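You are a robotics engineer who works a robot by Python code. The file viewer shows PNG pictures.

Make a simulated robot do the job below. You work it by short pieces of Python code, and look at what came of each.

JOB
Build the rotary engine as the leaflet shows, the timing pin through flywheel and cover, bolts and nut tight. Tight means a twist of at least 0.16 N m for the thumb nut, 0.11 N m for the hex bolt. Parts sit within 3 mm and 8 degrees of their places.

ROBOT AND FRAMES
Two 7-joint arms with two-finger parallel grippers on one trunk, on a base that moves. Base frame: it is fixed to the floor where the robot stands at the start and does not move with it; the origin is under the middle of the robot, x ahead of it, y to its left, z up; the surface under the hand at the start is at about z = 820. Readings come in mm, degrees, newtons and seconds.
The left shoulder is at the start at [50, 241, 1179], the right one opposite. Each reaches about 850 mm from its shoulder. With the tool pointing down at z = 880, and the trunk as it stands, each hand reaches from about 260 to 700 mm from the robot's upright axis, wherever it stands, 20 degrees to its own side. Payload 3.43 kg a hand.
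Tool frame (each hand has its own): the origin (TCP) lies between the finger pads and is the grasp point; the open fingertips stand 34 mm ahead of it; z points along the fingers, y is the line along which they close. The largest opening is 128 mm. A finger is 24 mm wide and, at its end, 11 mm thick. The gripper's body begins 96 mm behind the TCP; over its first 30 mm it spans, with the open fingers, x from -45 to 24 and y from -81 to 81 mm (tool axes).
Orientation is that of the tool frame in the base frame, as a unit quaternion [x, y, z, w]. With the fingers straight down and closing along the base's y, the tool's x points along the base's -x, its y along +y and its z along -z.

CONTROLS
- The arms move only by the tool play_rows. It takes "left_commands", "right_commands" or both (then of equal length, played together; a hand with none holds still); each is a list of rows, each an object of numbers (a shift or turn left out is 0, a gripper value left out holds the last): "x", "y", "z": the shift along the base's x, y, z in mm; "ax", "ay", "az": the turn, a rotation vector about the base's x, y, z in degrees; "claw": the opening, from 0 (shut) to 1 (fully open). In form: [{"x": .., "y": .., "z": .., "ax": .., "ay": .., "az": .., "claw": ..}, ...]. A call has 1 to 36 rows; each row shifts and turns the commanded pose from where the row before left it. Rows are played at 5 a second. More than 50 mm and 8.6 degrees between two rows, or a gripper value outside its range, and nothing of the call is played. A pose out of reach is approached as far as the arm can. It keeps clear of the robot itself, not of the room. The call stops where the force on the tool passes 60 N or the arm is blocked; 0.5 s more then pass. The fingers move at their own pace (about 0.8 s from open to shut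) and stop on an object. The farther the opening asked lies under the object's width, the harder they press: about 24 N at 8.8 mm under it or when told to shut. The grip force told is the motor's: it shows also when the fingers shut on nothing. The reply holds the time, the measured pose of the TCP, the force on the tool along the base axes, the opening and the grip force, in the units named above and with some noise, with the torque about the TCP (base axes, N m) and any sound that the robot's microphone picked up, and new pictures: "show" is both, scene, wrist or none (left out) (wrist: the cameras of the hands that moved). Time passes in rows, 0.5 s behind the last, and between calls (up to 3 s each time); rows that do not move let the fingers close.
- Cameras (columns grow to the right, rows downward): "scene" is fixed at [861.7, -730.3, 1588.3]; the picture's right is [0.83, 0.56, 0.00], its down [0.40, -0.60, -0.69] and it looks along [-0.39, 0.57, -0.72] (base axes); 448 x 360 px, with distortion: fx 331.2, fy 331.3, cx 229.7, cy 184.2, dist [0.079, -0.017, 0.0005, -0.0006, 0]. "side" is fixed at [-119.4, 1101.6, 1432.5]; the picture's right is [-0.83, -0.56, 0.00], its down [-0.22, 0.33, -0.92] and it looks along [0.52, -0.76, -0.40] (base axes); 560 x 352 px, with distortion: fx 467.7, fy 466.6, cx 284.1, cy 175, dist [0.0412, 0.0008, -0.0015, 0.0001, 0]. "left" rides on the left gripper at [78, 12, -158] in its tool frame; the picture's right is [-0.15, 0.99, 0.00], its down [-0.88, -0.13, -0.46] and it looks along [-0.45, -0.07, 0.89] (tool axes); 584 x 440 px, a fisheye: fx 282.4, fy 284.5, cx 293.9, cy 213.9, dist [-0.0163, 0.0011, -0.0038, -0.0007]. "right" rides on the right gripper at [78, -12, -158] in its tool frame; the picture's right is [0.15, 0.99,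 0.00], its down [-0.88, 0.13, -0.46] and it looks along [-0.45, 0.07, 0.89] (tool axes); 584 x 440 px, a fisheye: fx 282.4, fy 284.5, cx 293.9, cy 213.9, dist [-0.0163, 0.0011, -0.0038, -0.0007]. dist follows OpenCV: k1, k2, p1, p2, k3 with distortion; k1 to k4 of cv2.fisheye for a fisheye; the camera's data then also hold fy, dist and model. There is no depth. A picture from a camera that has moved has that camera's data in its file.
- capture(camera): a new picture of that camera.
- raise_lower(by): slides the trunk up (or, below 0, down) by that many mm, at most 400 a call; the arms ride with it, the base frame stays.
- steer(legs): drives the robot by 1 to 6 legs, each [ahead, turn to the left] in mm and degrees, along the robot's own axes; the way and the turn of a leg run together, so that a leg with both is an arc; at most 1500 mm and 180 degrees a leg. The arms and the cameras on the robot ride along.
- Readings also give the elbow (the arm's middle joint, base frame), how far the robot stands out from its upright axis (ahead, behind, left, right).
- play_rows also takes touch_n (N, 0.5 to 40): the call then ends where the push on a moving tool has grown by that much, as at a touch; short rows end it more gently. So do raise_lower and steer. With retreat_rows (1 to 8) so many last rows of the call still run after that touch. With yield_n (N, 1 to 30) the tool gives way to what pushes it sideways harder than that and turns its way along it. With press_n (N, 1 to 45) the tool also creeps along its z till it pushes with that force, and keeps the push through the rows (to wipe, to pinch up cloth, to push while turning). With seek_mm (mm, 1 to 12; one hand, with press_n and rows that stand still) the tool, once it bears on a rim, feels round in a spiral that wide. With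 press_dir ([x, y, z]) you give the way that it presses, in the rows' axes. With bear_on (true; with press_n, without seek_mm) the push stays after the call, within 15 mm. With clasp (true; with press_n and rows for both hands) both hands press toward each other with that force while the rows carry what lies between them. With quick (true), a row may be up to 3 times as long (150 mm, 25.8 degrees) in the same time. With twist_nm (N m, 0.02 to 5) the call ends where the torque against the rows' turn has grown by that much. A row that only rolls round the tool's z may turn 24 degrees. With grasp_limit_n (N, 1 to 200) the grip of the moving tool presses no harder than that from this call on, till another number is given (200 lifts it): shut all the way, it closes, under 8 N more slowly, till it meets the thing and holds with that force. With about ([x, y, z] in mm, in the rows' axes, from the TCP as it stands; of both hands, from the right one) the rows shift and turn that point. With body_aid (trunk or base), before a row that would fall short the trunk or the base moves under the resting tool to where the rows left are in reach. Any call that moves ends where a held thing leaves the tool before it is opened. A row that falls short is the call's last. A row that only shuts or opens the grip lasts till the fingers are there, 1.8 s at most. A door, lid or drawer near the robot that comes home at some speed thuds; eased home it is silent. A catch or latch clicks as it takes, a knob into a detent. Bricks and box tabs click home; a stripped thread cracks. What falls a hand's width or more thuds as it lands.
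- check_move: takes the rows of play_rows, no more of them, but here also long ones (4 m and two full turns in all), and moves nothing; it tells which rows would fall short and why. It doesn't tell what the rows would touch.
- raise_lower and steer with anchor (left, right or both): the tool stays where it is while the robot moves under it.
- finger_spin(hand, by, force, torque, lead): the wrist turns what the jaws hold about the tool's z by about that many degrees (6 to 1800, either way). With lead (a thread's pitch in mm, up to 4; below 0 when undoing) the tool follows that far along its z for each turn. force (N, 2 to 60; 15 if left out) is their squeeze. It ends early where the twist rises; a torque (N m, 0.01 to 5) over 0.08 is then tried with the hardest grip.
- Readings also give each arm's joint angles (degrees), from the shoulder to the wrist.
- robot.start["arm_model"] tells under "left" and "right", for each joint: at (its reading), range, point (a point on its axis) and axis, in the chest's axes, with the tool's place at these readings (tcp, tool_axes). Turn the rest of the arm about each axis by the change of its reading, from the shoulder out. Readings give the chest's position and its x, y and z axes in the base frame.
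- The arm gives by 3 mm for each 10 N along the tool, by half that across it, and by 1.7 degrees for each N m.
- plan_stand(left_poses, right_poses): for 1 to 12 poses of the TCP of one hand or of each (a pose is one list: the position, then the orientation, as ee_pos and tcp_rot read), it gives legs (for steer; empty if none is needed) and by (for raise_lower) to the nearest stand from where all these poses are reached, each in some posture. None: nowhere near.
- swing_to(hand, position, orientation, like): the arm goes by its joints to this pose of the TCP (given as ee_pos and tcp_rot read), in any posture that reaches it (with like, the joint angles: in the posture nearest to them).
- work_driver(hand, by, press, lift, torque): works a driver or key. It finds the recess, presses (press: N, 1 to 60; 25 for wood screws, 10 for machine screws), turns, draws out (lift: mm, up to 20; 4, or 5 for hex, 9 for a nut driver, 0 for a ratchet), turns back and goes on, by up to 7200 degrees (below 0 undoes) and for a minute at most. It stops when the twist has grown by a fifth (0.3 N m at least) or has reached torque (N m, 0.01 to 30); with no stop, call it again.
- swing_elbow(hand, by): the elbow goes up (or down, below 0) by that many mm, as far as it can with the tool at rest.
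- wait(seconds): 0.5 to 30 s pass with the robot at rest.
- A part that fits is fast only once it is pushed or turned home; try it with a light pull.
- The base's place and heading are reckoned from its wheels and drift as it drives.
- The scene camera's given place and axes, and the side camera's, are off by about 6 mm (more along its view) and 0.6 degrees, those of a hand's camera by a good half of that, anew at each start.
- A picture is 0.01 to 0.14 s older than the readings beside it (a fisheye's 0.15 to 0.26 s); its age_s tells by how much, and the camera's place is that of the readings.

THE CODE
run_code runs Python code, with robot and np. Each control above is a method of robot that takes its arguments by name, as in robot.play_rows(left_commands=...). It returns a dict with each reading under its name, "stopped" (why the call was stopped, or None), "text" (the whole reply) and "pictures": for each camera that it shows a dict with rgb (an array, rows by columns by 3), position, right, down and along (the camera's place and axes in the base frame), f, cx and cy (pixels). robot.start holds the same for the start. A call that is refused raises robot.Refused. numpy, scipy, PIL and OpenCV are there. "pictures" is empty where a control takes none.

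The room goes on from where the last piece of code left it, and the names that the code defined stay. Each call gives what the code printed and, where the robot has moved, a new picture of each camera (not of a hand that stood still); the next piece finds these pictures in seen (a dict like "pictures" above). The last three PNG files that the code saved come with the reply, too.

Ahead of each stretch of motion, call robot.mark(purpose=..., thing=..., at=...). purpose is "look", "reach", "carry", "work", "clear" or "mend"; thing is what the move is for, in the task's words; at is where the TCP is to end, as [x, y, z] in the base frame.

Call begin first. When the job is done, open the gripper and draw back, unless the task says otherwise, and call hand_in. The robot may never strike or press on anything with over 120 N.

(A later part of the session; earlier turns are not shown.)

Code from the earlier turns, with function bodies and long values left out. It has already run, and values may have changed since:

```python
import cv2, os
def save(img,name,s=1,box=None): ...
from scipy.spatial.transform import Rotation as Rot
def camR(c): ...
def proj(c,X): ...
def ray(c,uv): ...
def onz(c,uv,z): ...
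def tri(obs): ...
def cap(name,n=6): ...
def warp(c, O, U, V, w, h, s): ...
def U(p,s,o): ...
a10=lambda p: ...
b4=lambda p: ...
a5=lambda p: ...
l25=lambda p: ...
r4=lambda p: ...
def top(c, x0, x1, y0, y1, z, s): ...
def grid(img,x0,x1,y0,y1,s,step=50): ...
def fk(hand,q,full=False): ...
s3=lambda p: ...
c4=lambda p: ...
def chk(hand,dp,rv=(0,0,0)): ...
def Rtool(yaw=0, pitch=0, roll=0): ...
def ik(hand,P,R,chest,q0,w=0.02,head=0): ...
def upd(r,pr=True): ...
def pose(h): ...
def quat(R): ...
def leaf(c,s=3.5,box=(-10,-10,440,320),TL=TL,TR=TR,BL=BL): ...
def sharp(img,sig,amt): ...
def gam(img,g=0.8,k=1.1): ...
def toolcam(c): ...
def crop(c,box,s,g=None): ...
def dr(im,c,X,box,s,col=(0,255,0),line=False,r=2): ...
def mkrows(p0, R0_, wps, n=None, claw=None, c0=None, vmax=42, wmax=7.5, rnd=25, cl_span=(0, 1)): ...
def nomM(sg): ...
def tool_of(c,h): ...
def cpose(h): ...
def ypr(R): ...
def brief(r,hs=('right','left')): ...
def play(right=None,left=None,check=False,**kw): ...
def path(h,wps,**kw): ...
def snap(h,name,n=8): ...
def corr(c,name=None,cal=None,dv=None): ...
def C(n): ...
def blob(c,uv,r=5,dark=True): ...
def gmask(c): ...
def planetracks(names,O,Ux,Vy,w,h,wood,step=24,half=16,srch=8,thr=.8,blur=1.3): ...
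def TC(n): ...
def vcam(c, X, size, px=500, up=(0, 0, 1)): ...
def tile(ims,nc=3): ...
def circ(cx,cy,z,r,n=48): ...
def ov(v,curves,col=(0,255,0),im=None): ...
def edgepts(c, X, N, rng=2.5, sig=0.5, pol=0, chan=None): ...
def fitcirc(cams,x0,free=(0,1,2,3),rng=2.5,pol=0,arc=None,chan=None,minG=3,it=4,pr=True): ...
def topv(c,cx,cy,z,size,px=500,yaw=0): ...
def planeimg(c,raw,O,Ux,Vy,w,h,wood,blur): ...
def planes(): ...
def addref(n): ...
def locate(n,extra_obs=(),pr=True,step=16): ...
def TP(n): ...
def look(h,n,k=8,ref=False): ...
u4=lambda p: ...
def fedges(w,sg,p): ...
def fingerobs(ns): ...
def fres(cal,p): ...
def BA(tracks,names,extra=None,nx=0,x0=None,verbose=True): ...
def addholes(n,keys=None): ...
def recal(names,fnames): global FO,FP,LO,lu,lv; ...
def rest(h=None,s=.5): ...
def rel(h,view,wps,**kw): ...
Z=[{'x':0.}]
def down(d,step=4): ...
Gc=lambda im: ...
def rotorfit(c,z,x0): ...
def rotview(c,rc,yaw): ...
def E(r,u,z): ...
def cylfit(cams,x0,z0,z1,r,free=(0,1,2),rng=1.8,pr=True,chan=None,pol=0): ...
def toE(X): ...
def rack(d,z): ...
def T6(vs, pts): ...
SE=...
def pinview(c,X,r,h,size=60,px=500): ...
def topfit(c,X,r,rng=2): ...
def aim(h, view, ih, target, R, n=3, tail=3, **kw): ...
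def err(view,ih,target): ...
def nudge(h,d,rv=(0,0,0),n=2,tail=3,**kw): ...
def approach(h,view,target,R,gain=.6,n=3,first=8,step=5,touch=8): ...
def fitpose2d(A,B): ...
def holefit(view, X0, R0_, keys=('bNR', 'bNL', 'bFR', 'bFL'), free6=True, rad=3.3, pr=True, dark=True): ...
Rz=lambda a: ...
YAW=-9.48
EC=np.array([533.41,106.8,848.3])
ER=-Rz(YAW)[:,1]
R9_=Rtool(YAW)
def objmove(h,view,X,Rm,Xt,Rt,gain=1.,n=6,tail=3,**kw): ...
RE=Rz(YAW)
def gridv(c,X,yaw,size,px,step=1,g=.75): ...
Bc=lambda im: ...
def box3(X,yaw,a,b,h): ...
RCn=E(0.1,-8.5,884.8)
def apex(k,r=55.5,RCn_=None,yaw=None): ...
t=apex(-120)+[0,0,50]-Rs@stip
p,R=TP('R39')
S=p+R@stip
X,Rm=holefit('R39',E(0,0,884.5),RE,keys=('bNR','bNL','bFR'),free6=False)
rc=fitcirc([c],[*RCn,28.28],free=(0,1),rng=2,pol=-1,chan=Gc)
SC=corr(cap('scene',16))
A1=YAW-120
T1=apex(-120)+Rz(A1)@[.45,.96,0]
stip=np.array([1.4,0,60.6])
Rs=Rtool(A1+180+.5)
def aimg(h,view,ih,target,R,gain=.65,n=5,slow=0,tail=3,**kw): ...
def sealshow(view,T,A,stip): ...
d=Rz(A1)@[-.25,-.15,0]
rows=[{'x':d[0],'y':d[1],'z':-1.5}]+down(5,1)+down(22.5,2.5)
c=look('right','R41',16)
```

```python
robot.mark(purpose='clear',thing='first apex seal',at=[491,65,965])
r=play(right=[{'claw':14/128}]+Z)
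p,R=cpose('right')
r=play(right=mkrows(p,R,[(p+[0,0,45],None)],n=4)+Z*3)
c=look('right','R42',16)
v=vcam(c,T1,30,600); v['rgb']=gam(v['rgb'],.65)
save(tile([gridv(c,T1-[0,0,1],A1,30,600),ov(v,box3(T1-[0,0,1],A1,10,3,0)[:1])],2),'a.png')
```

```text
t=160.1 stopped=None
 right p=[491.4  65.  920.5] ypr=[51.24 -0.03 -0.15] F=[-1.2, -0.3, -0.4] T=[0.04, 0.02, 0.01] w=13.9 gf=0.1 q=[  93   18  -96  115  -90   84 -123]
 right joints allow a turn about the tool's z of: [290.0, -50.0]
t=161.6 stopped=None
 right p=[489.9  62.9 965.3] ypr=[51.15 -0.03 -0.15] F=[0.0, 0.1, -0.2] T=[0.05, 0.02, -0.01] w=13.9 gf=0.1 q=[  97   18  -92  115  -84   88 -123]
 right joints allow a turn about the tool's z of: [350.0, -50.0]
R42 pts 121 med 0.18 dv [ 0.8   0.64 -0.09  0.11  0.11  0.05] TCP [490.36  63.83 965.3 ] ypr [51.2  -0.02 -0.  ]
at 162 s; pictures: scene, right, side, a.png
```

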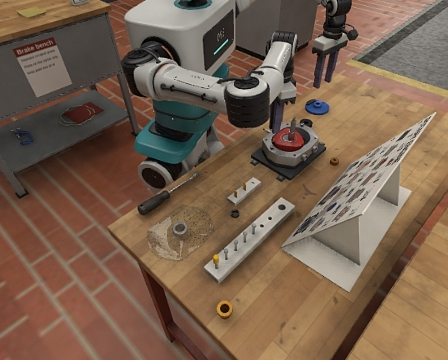

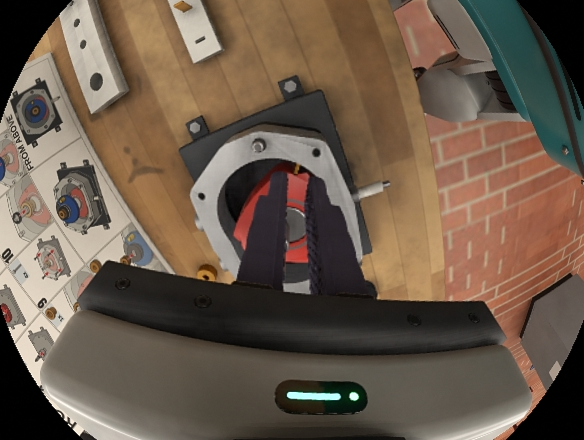

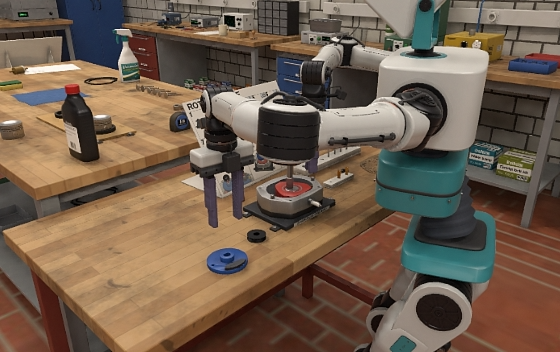

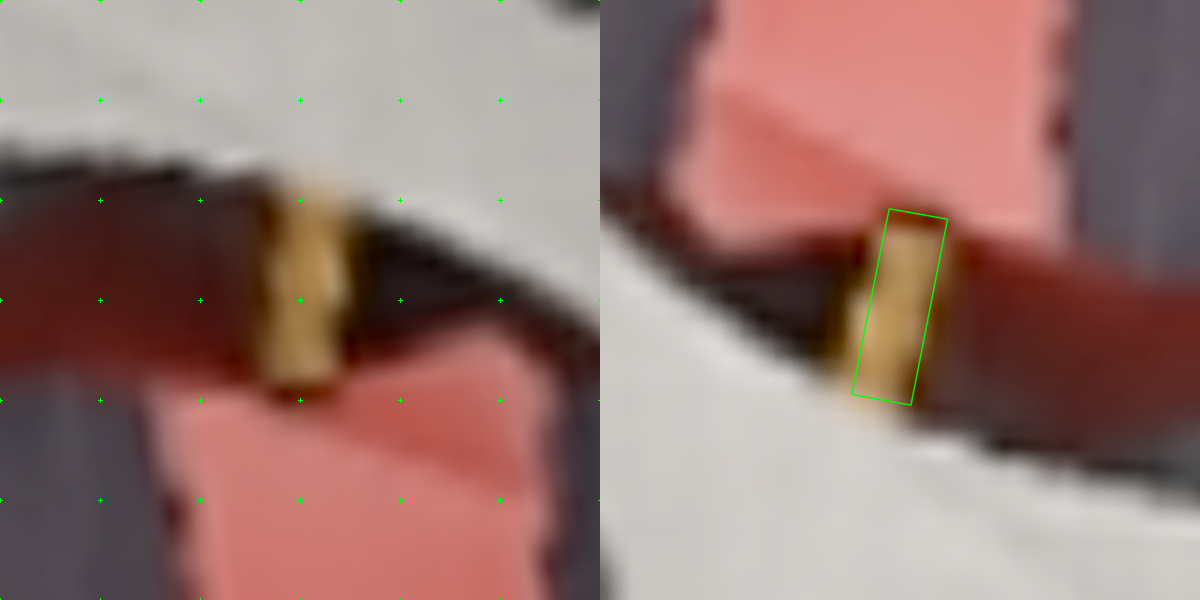

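```python
def grab_seal(S,v0,tag):
    t=S+[0,0,26]
    p,R=TP(v0)
    rows=mkrows(p,R,[(np.array([t[0],t[1],945]),R9_),(t+[0,0,28],None)],vmax=34,rnd=20)+down(14,3.5)
    r=play(right=rows+Z*3,check=True)
    c=look('right',tag+'a',12); g1=gridv(c,S,YAW,24,500)
    r=approach('right',tag+'a',t,R9_,gain=.7,first=6,step=3,touch=4)
    r=rest('right')
    c=look('right',tag+'b',12); e=err(tag+'b',[0,0,26],S); print(toE(EC+e))
    save(tile([g1,gridv(c,S,YAW,24,500)],2),'a.png'); return e
robot.mark(purpose='reach',thing='second apex seal',at=list(SE[1]+[0,0,26]))
e=grab_seal(SE[1],'R42','R43')
```

```text
t=165.3 stopped=None
 right p=[ 503.2 -132.3  900.2] ypr=[-9.5  -0.23 -0.18] F=[-0.3, 0.6, -1.2] T=[-0.02, 0.05, 0.01] w=13.9 gf=0.1 q=[  92   59 -102  136  -97   82  -82]
 right joints allow a turn about the tool's z of: [250.0, -90.0]
R43a pts 104 med 0.21 dv [-0.48  0.62 -0.92  0.06 -0.02  0.05] TCP [ 502.82 -131.44  899.27] ypr [-9.45 -0.21 -0.12]
t=167.1 stopped=None
 right p=[ 503.5 -131.2  886.3] ypr=[-9.4  -0.15 -0.19] F=[-0.2, 0.6, -0.7] T=[-0.02, 0.0, -0.01] w=13.9 gf=0.1 q=[  90   59 -102  136  -99   81  -82]
 right joints allow a turn about the tool's z of: [250.0, -90.0]
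t=167.6 stopped=None
 right p=[ 503.6 -131.2  886.4] ypr=[-9.43 -0.14 -0.18] F=[-0.5, -0.1, 0.3] T=[-0.04, 0.01, 0.02] w=13.9 gf=0.0 q=[  90   59 -102  136  -99   81  -82]
R43b pts 102 med 0.22 dv [ 0.1   0.17  0.26  0.07  0.02 -0.04] TCP [ 503.61 -130.92  886.6 ] ypr [-9.46 -0.17 -0.11]
err [0.49 1.03 0.34]
[-1.098  0.312]
at 168 s; pictures: scene, right, side, a.png
```

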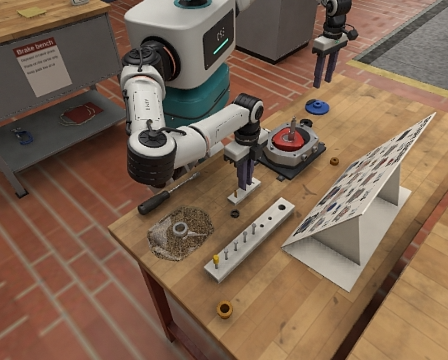

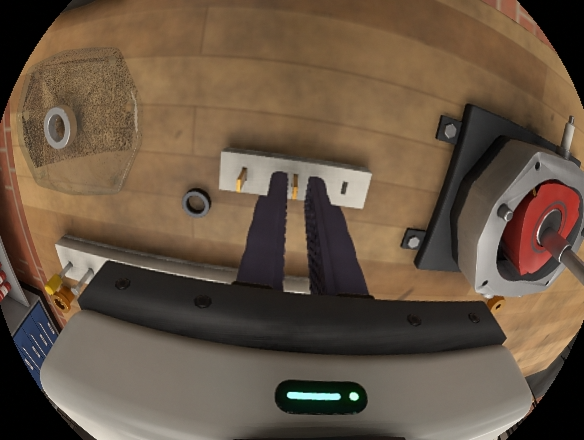

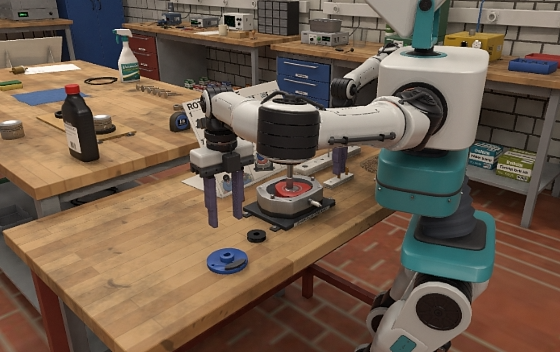

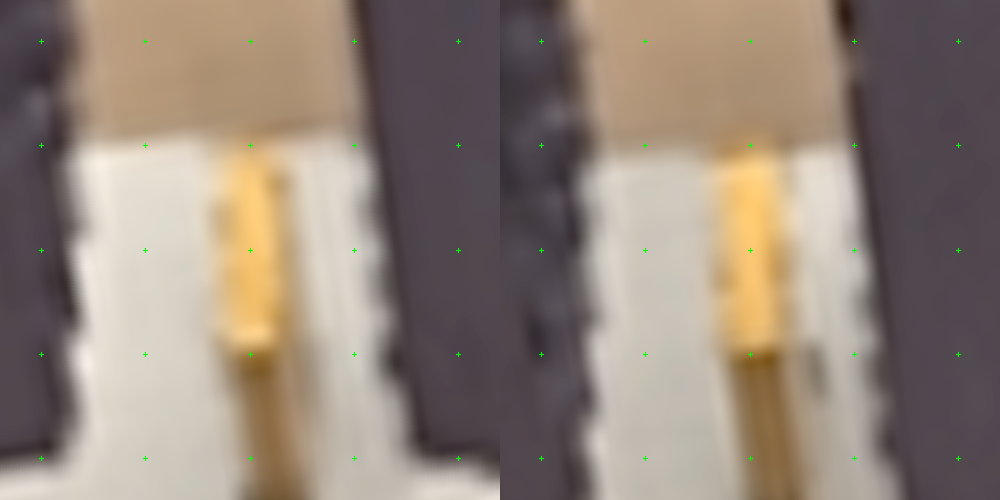

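```python
r=play(right=[{'x':-.2,'y':-1.0},{'x':0.},{'claw':0.}]+Z*2)
c=look('right','R44',12); p,R=TP('R44'); SIH=R.T@(SE[1]-p); print(SIH)
stip=np.array([SIH[0]-.1,0,SIH[2]+34.5])
A2=YAW+120; Rs=Rtool(A2-180)
if r['right_grip_width']>1:
    t=apex(120)+[0,0,50]-Rs@stip
    robot.mark(purpose='carry',thing='second apex seal',at=list(apex(120)+[0,0,35]))
    rows=mkrows(p,R,[(p+[0,0,22],None)],n=4)+mkrows(p+[0,0,22],R,[(p+[0,0,80],Rtool(YAW-6)),([462,95,1005],Rtool(YAW-45)),(t+[0,0,6],Rs),(t,Rs)],vmax=32,rnd=18)
    print(len(rows))
    r=play(right=rows+Z*3,check=True)
    c=look('right','R45',16,ref=True)
    p,R=TP('R45'); S=p+R@stip
    SD=corr(cap('side',16)); SC=corr(cap('scene',16))
    save(tile([gridv(c,apex(120),A2,30,500),ov(vcam(c,S+[0,0,10],30),box3(S+[0,0,34.5],A2,10,3,34.5)),ov(vcam(SC,S+[0,0,10],70),box3(S+[0,0,34.5],A2,10,3,34.5))]),'a.png')
```

```text
t=169.0 stopped=None
 right p=[ 504.2 -132.8  887.4] ypr=[-9.54 -0.16 -0.13] F=[-0.4, 0.5, 0.1] T=[-0.03, -0.01, 0.0] w=2.1 gf=24.5 q=[  90   59 -103  136  -99   81  -82]
 right joints allow a turn about the tool's z of: [250.0, -90.0]
R44 pts 96 med 0.2 dv [-0.67  0.24 -1.65  0.03  0.03  0.02] TCP [ 503.47 -132.49  885.67] ypr [-9.52 -0.2  -0.11]
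[ 0.431  0.471 25.402]
18
t=173.3 stopped=None
 right p=[504.6 160.2 996.6] ypr=[-69.72   0.41  -0.35] F=[-0.4, -0.2, -0.3] T=[0.0, 0.02, -0.04] w=2.1 gf=24.0 q=[104   0 -94  92 -76  86  -8]
 right joints allow a turn about the tool's z of: [200.0, -160.0]
R45 pts 156 med 0.19 dv [ 1.14  0.89 -0.56  0.01 -0.11 -0.09] TCP [505.97 161.06 996.1 ] ypr [-69.81   0.44  -0.24]
at 173 s; pictures: scene, right, side, a.png
```

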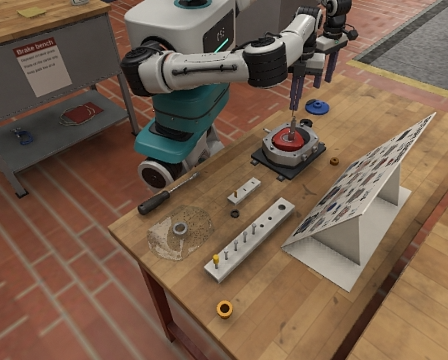

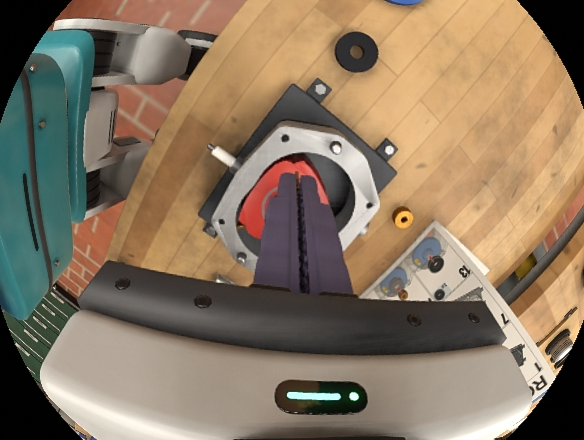

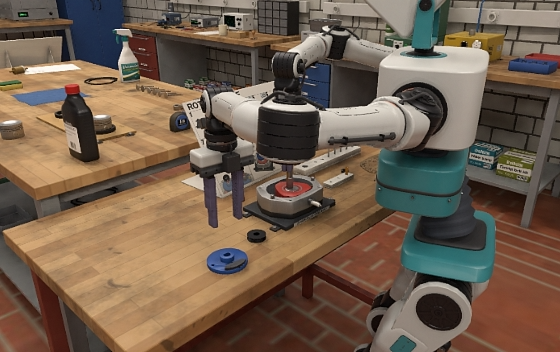

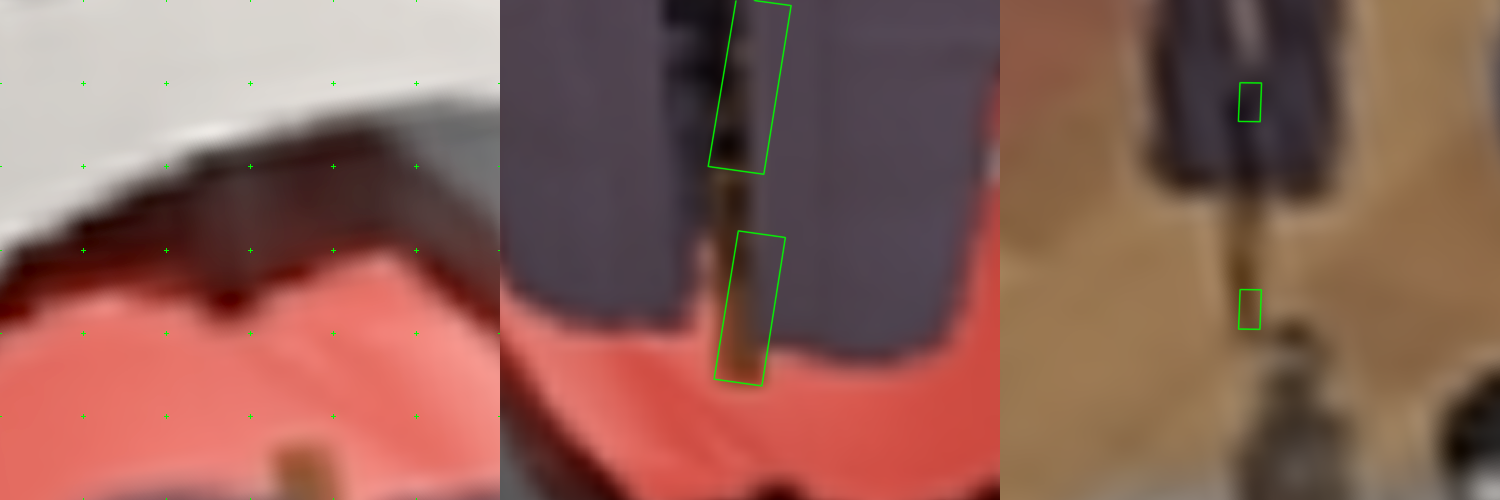

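```python
T2=apex(120)+Rz(A2)@[.95,1.4,0]; Rs=Rtool(A2-180+1)
r=aimg('right','R45',stip,T2+[0,0,4],Rs,n=5,slow=10)
c=look('right','R46',16); e=sealshow('R46',T2,A2,stip)
```

```text
t=175.8 stopped=None
 right p=[506.3 159.2 949.7] ypr=[-68.9    0.06  -0.08] F=[-0.5, -0.2, 0.1] T=[-0.02, -0.02, 0.02] w=2.1 gf=24.2 q=[100   0 -98  93 -80  81  -8]
 right joints allow a turn about the tool's z of: [190.0, -160.0]
R46 pts 156 med 0.1 dv [-1.13  1.57 -1.51  0.11 -0.08 -0.01] TCP [505.34 161.08 948.08] ypr [-68.91  -0.01   0.02]
radial,ccw,z [ 0.41 -1.57  3.38]
at 176 s; pictures: scene, right, side, a.png
```

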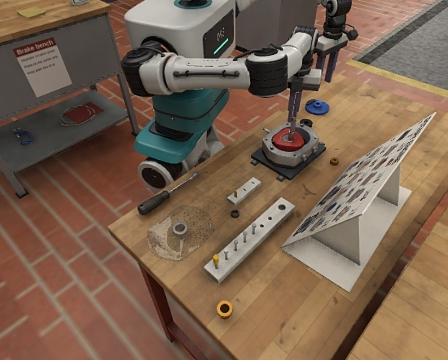

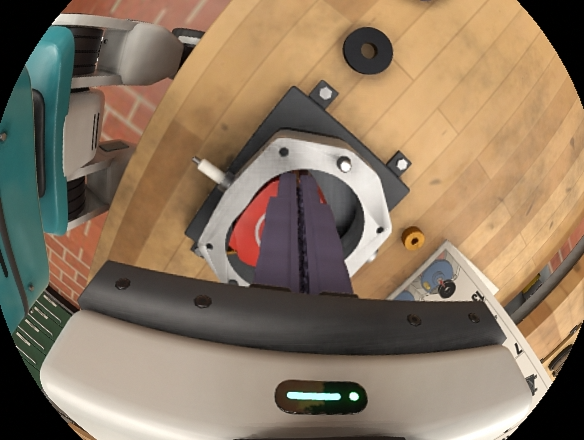

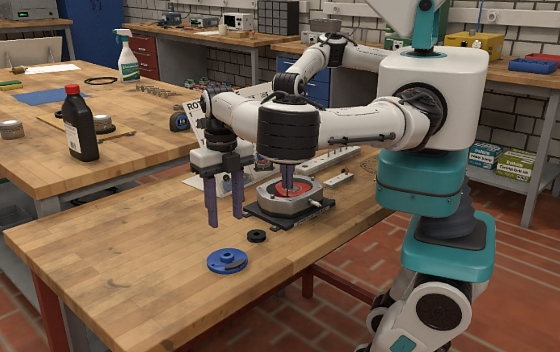

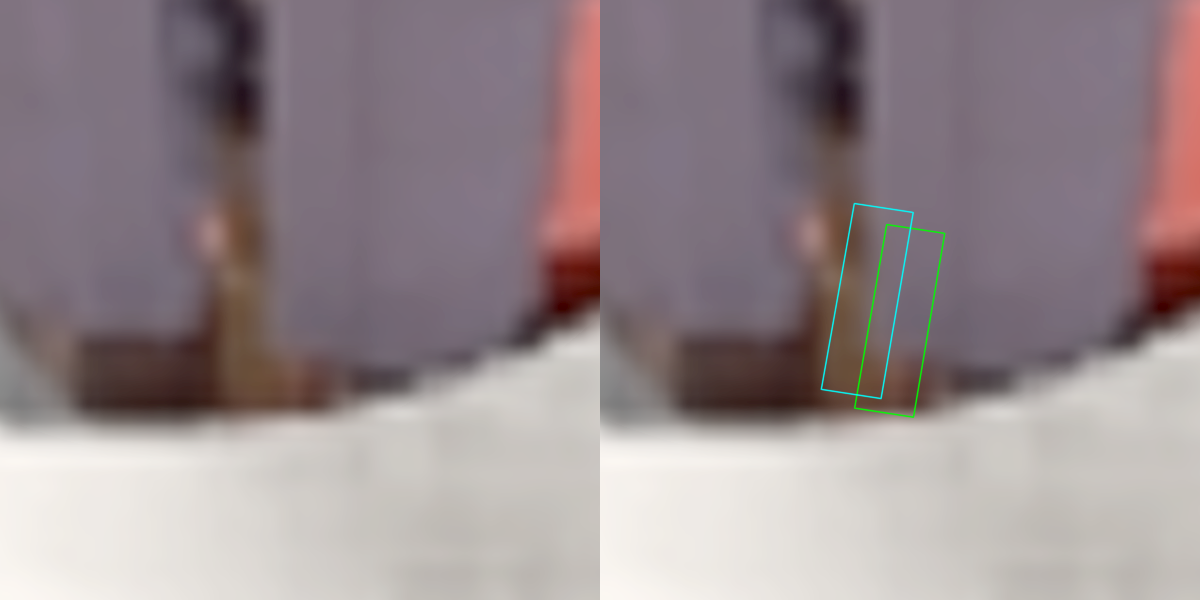

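```python
def seal_in(T,A,stip,e,tag):
    d=Rz(A)@[-e[0]*.7,-e[1]*.7,0]
    rows=[{'x':d[0],'y':d[1],'z':-max(e[2]-1.5,.3)}]+down(4.5,1)
    rem=stip[2]-34-1.2+1.5-4.5-(0 if e[2]>1.8 else 1.8-e[2])
    r=play(right=rows+down(rem,2.5)+Z*2,touch_n=3); stopped=r['stopped']
    r=rest('right'); c=look('right',tag,16); return sealshow(tag,T,A,stip),stopped
r=nudge('right',Rz(A2)@[-.35,1.45,-1.2])
c=look('right','R47',16); e=sealshow('R47',T2,A2,stip)
if abs(e[0])<.5 and abs(e[1])<.5: e,stp=seal_in(T2,A2,stip,e,'R48')
```

```text
t=176.9 stopped=None
 right p=[503.1 158.5 947.6] ypr=[-68.92   0.01  -0.16] F=[-0.2, 0.6, 0.2] T=[0.01, 0.02, 0.0] w=2.1 gf=24.0 q=[100   1 -99  94 -81  81  -8]
 right joints allow a turn about the tool's z of: [190.0, -160.0]
R47 pts 158 med 0.13 dv [ 0.39  0.78 -0.7   0.08 -0.19  0.02] TCP [504.06 159.46 946.93] ypr [-68.89   0.01   0.05]
radial,ccw,z [-0.69  0.17  2.23]
at 177 s; pictures: scene, side, a.png
```

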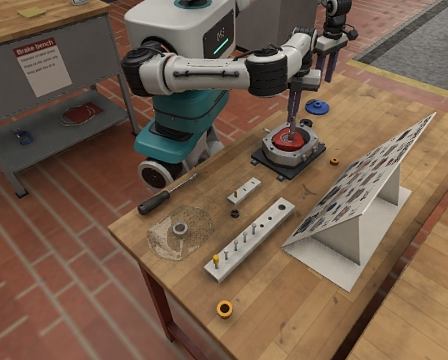

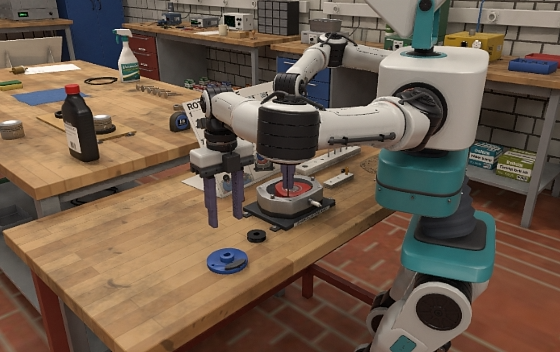

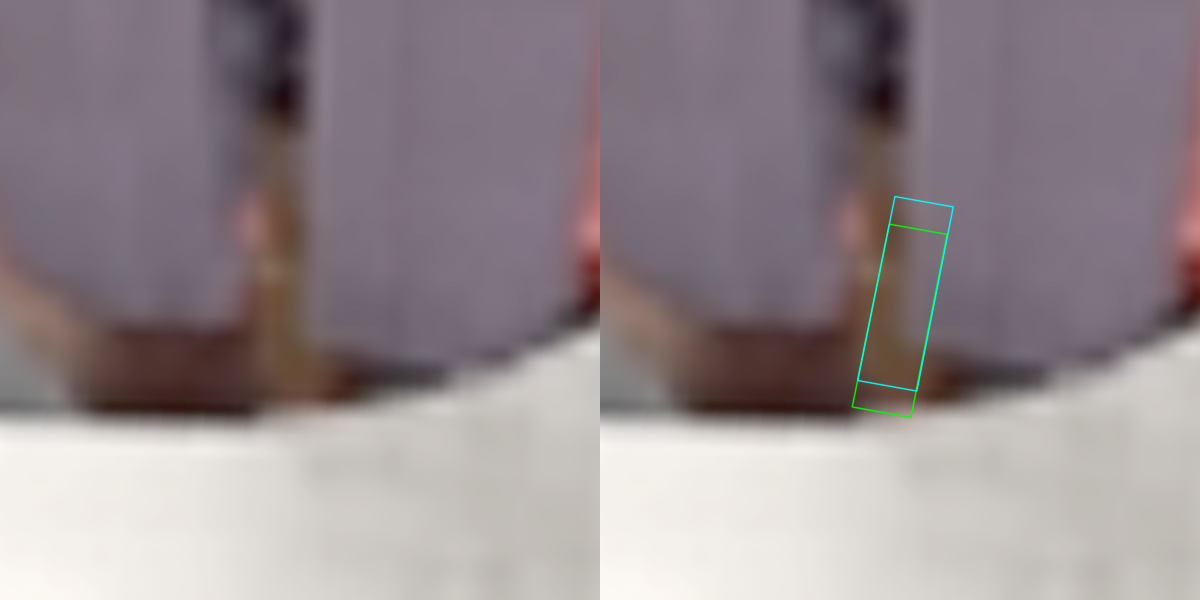

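```python
e,stp=seal_in(T2,A2,stip,e,'R48')
```

```text
t=180.5 stopped=None
 right p=[503.6 158.5 919.7] ypr=[-68.91  -0.03   0.02] F=[0.7, 0.6, 0.0] T=[-0.01, 0.01, 0.02] w=2.1 gf=23.9 q=[  97    0 -101   94  -83   79   -8]
 right joints allow a turn about the tool's z of: [180.0, -160.0]
t=181.0 stopped=None
 right p=[503.7 158.5 919.8] ypr=[-68.91  -0.03   0.03] F=[0.0, 0.7, 0.5] T=[0.03, 0.0, 0.02] w=2.1 gf=24.2 q=[  97    0 -101   94  -83   79   -8]
R48 pts 139 med 0.16 dv [ 0.34  1.28  0.19  0.03 -0.02  0.01] TCP [504.09 159.9  919.95] ypr [-68.9   -0.04   0.06]
radial,ccw,z [ -0.23  -0.02 -24.76]
at 181 s; pictures: scene, right, side, a.png
```

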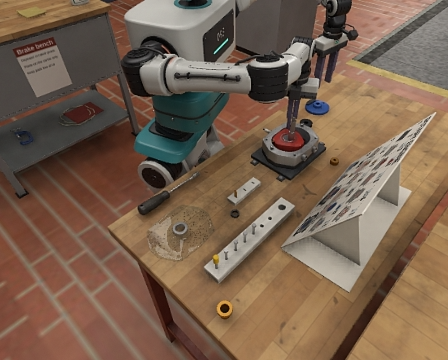

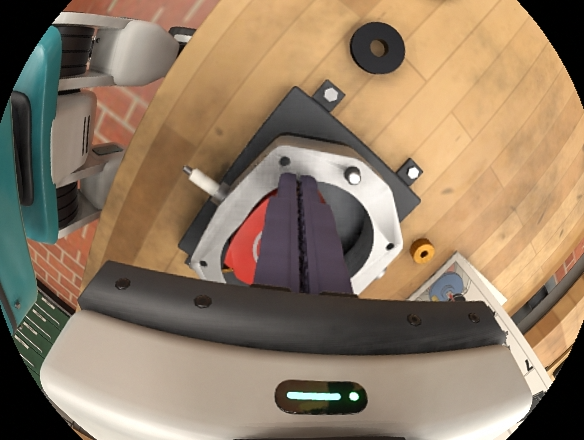

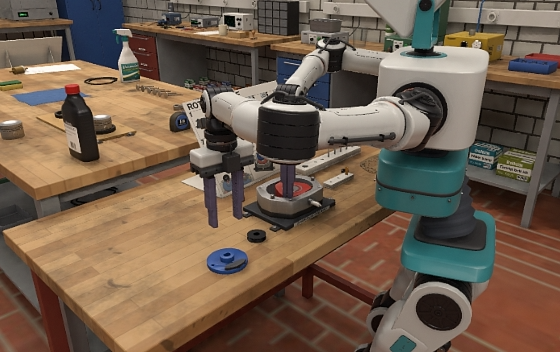

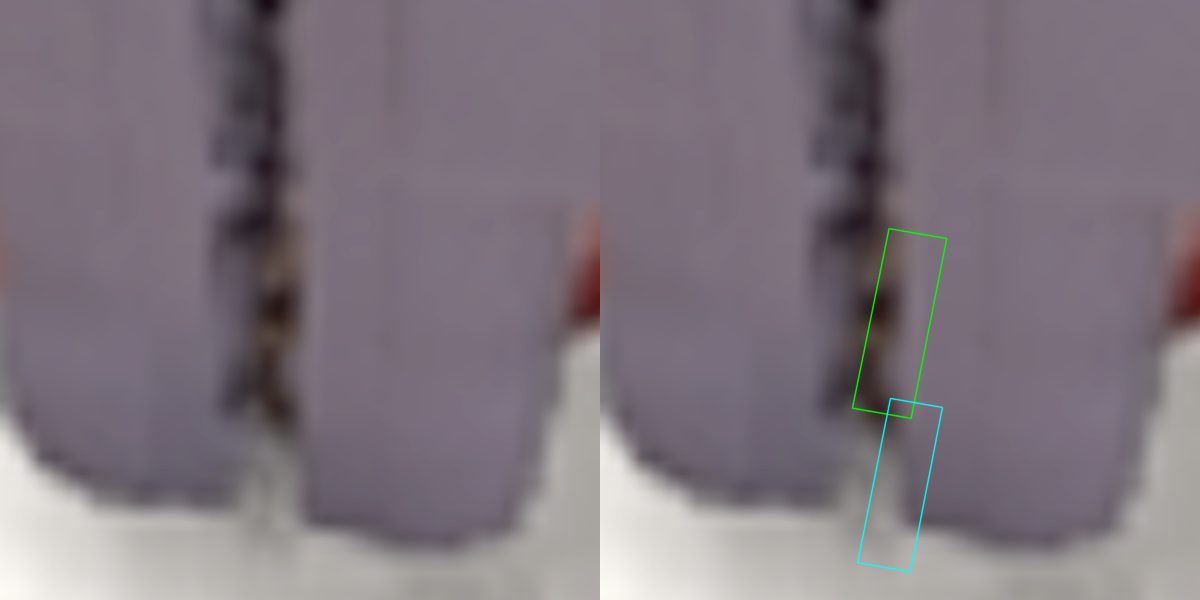

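```python
robot.mark(purpose='clear',thing='second apex seal',at=[504,160,965])
r=play(right=[{'claw':14/128}]+Z)
p,R=cpose('right')
r=play(right=mkrows(p,R,[(p+[0,0,45],None)],n=4)+Z*3)
c=look('right','R49',16)
save(tile([gridv(c,T2-[0,0,1],A2,30,500),gridv(c,T1-[0,0,1],A1,30,500),gridv(c,apex(0),YAW,30,500)],3),'a.png')
```

```text
t=181.8 stopped=None
 right p=[503.7 158.5 919.8] ypr=[-68.92  -0.03   0.03] F=[1.6, -0.4, -0.3] T=[0.0, 0.03, 0.02] w=14.2 gf=0.1 q=[  97    0 -101   94  -83   79   -8]
 right joints allow a turn about the tool's z of: [180.0, -160.0]
t=183.3 stopped=None
 right p=[505.3 159.4 964.8] ypr=[-68.97  -0.02  -0.07] F=[-0.5, 0.8, -0.7] T=[-0.05, 0.0, 0.03] w=14.2 gf=0.1 q=[101   1 -97  94 -79  83  -8]
 right joints allow a turn about the tool's z of: [200.0, -160.0]
R49 pts 176 med 0.12 dv [-0.75 -0.08 -1.    0.03 -0.14  0.04] TCP [505.04 159.42 963.83] ypr [-68.93   0.01   0.07]
at 183 s; pictures: scene, right, side, a.png
```

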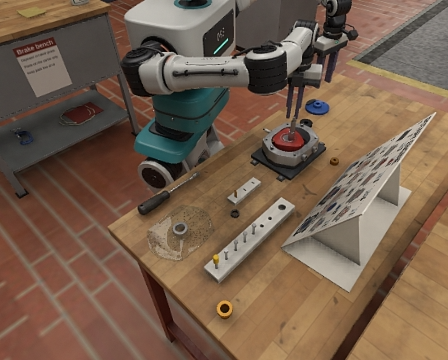

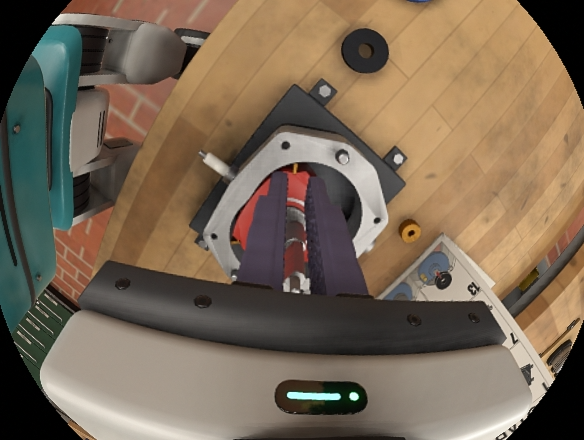

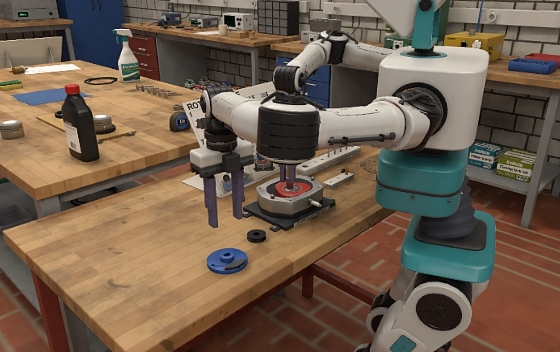

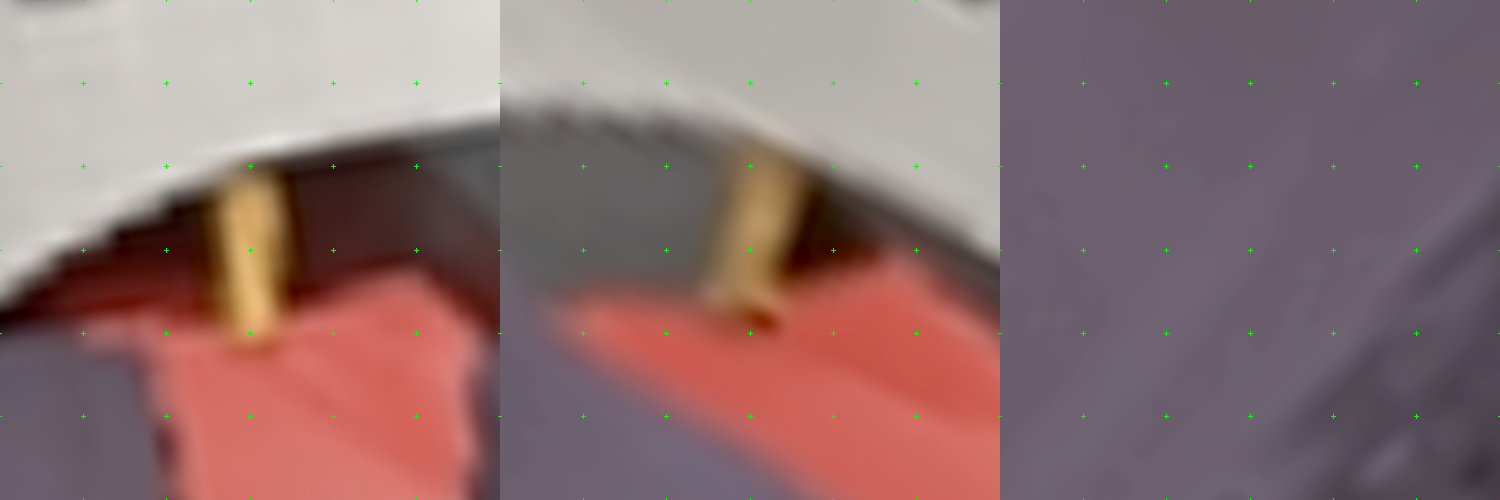

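```python
ims=[]
for n in ['R42','R43a','R44','R45','R47','R49']:
    im=gridv(C(n),T1-[0,0,1],A1,24,480); cv2.putText(im,n,(5,20),0,.7,(255,255,0),2); ims.append(im)
save(tile(ims),'a.png')
```

```text
at 183 s; pictures: a.png
```

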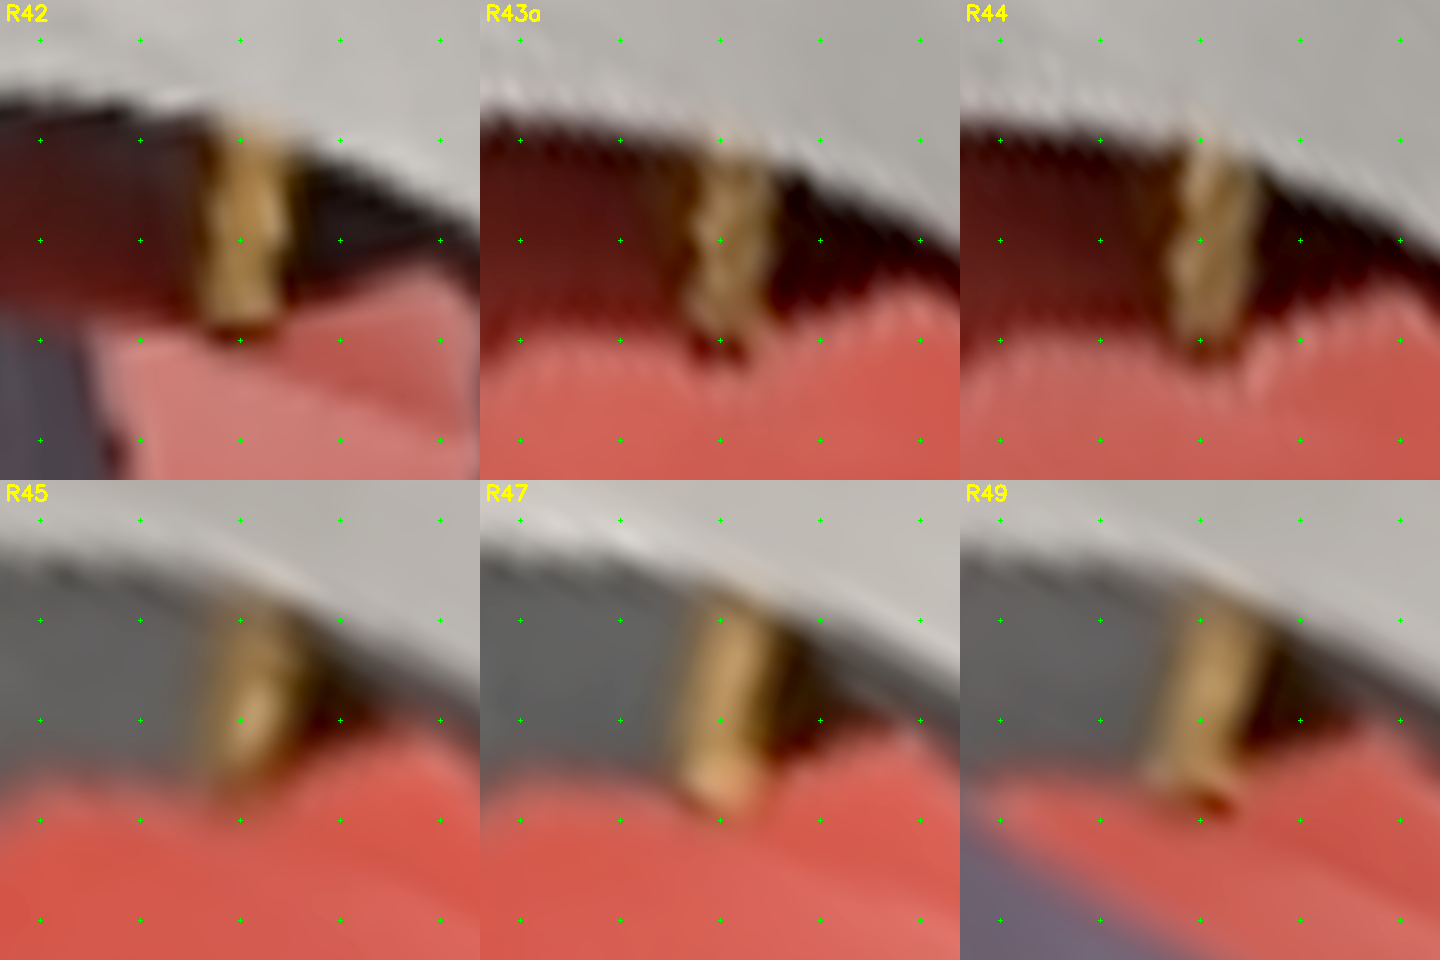

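```python
def sealang(view,T,A,z=884.4,lo=-2.8,hi=3.0,pr=True):
    c=C(view); d=dict(c); d['rgb']=c['f32']; s=10
    im=topv(d,T[0],T[1],z,16,160,A); out=[]
    for ch in (im[...,1],im[...,1]-im[...,2]):
        ys=[];xs=[]
        for j in range(int(79.5-hi*s),int(79.5-lo*s)):
            row=ch[j,35:125]; k=row.argmax(); 
            l=row[max(k-32,0):k+1].min(); r_=row[k:k+33].min()
            a=k
            while a>0 and row[a]>(row[k]+l)/2: a-=1
            b=k
            while b<len(row)-1 and row[b]>(row[k]+r_)/2: b+=1
            xs.append(-((a+b)/2+35-79.5)/s); ys.append((79.5-j)/s)
        m=np.polyfit(ys,xs,1); out+= [np.degrees(np.arctan(m[0])),m[1]]
    if pr: print(view,'ang(ccw) %.1f off %.2f | chroma %.1f off %.2f'%tuple(out))
    return out
for n in ['R42','R43a','R43b','R44','R45','R46','R47','R48','R49']: sealang(n,T1,A1)
sealang('R49',T2,A2);
```

```text
R42 ang(ccw) -8.1 off -0.34 | chroma -8.2 off -0.30
R43a ang(ccw) -4.9 off -0.25 | chroma -2.9 off -0.31
R43b ang(ccw) -9.5 off -0.19 | chroma -8.9 off -0.21
R44 ang(ccw) -6.6 off -0.26 | chroma -5.1 off -0.25
R45 ang(ccw) -12.4 off -0.91 | chroma -8.1 off -0.89
R46 ang(ccw) -12.1 off -0.48 | chroma -6.7 off -0.70
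R47 ang(ccw) -8.6 off -0.56 | chroma -5.0 off -0.72
R48 ang(ccw) -14.5 off -0.72 | chroma -8.1 off -0.79
R49 ang(ccw) -16.9 off -0.54 | chroma -10.3 off -0.70
R49 ang(ccw) 0.7 off -0.00 | chroma 1.1 off 0.01
at 183 s; pictures: none, as the robot has not moved
```

```python
t=E(62,18,936)
robot.mark(purpose='look',thing='first apex seal and the far slot',at=t.tolist())
p,R=TP('R49')
rows=mkrows(p,R,[(E(-5,-66,960),Rtool(YAW-38)),(E(58,-36,950),Rtool(YAW-12)),(t,R9_)],vmax=30,rnd=16)
r=play(right=rows+Z*3,check=True)
c=look('right','R50',24,ref=True)
sealang('R50',T1,A1); sealang('R50',T2,A2)
rc=fitcirc([c],[*RCn,28.28],free=(0,1),rng=2,pol=-1,chan=Gc); print(toE(rc))
X,Rm=holefit('R50',E(0,0,884.5),RE,keys=('bNR','bNL','bFL'),free6=False); print(toE(X))
save(tile([gridv(c,T1-[0,0,.3],A1,24,500),gridv(c,T2-[0,0,.3],A2,24,500),gridv(c,apex(0),YAW,30,500)],3),'a.png')
```

```text
t=186.2 stopped=None
 right p=[539.6  43.1 936.5] ypr=[-9.36  0.15 -0.25] F=[-0.4, 0.4, -1.3] T=[0.03, 0.01, 0.03] w=14.2 gf=0.0 q=[ 97  23 -98 110 -86  83 -73]
 right joints allow a turn about the tool's z of: [270.0, -100.0]
R50 pts 139 med 0.14 dv [0.   0.2  1.11 0.09 0.03 0.15] TCP [539.56  43.78 937.52] ypr [-9.21  0.11 -0.17]
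R50 ang(ccw) -8.8 off -0.39 | chroma -9.4 off -0.39
R50 ang(ccw) -0.1 off 0.04 | chroma 1.0 off 0.06
circle [525.07 108.38 884.8   28.28] n 64 med 0.2
[-0.188 -8.482]
pose [533.5  107.24 884.5 ] ypr [-9.61  0.   -0.  ] res 0.17
[-0.448  0.014]
at 186 s; pictures: scene, right, side, a.png
```

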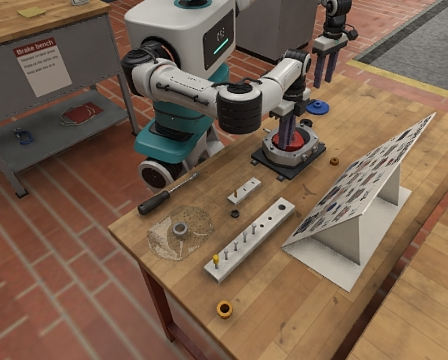

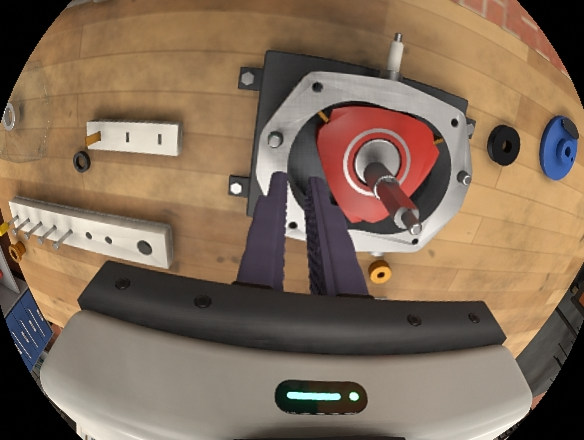

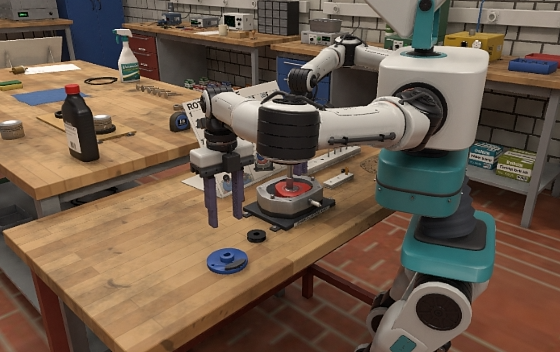

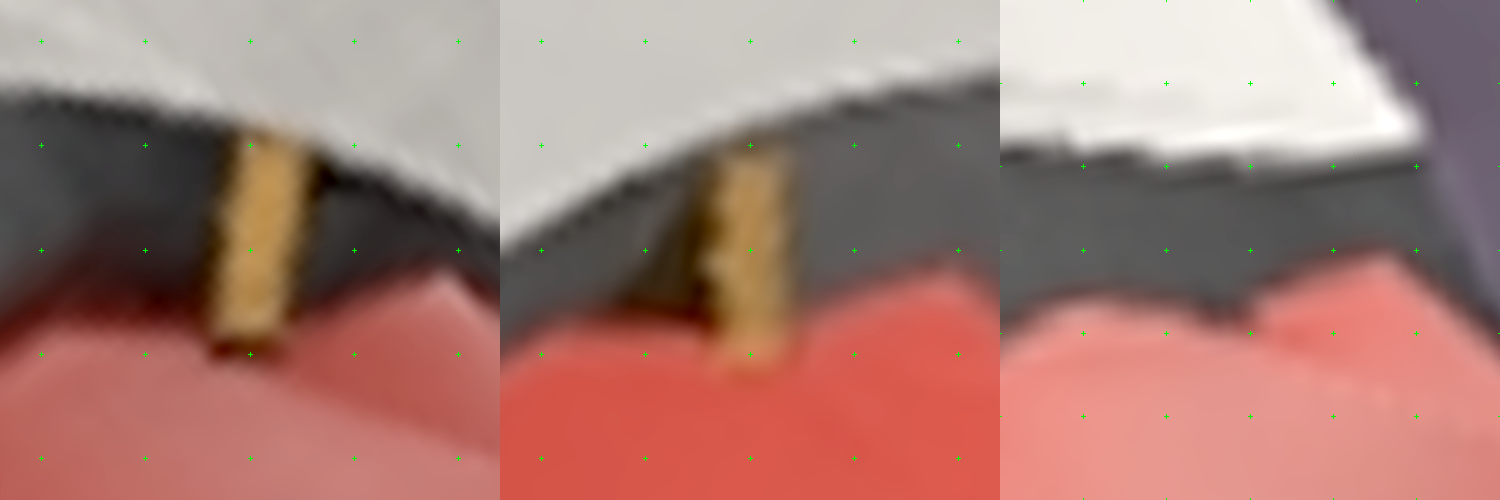

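```python
def flank(view,u,r0):
    c=C(view); X=np.array([E(r0-np.sign(r0)*.36*k,u+k,884.7) for k in np.linspace(-3,3,13)]); N=np.tile(ER*np.sign(r0),(13,1))
    uv,g,n=edgepts(c,X,N,3,pol=-1,chan=lambda im:im[...,0]-im[...,1]); P_=np.array([toE(x) for x in onz(c,uv,884.7)]); m=np.polyfit(P_[:,1],P_[:,0],1)
    return np.polyval(m,u),np.degrees(np.arctan(m[0]))
for v in ['R50','L13','L12']: print(v,np.round(flank(v,-12,49),2),np.round(flank(v,-12,-49),2))
save(gam(topv(C('R50'),EC[0],EC[1],884.7,150,1050,yaw=YAW),.8,1.05),'a.png')
```

```text
R50 [ 49.59 -21.  ] [-48.33  15.74]
L13 [ 49.33 -19.1 ] [-48.5   22.27]
L12 [ 49.08 -19.08] [-48.47  15.03]
at 186 s; pictures: a.png
```

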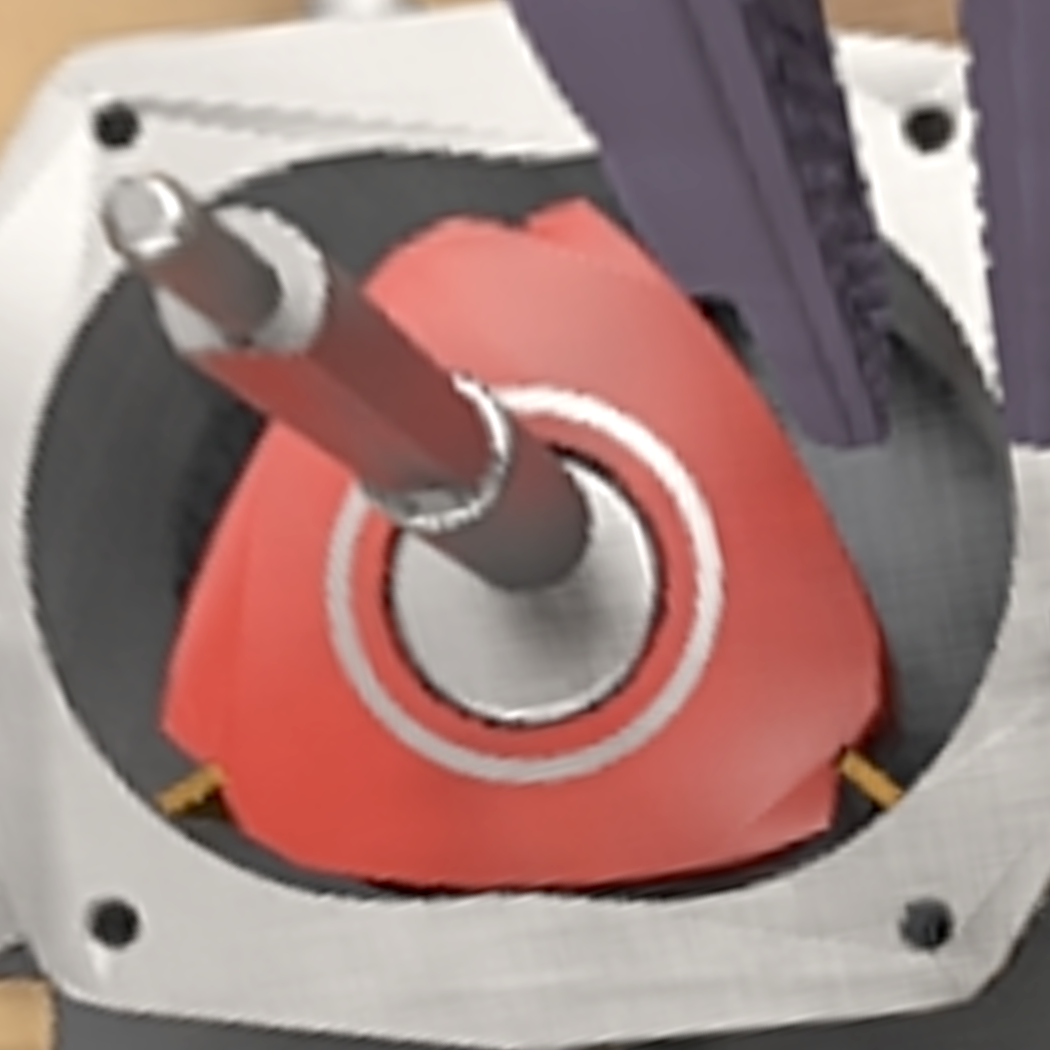

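```python
robot.mark(purpose='mend',thing='rotor (square it so the seals fit)',at=E(.3,0,904).tolist())
p,R=TP('R50')
rows=mkrows(p,R,[(E(45,42,940),None),(E(0,44,940),R9_)],n=6,rnd=14)
rows[2]['claw']=108/128
rows+=Z+mkrows(E(0,44,940),R9_,[(E(.3,0,937),None)],n=4)+down(12,4)
r=play(right=rows+Z*3,check=True)
c=look('right','R51',12); p,R=TP('R51'); print(toE(p))
```

```text
t=189.7 stopped=None
 right p=[534.5 104.3 924.7] ypr=[-9.8  -0.06  0.18] F=[-1.1, -0.3, -0.3] T=[-0.02, -0.01, -0.01] w=108.2 gf=0.1 q=[ 96  12 -99 101 -85  82 -70]
 right joints allow a turn about the tool's z of: [270.0, -100.0]
R51 pts 102 med 0.16 dv [-0.73  0.46  0.11  0.11 -0.02 -0.01] TCP [533.84 105.05 924.88] ypr [-9.81 -0.07  0.29]
[1.65  0.716]
at 190 s; pictures: scene, right, side
```

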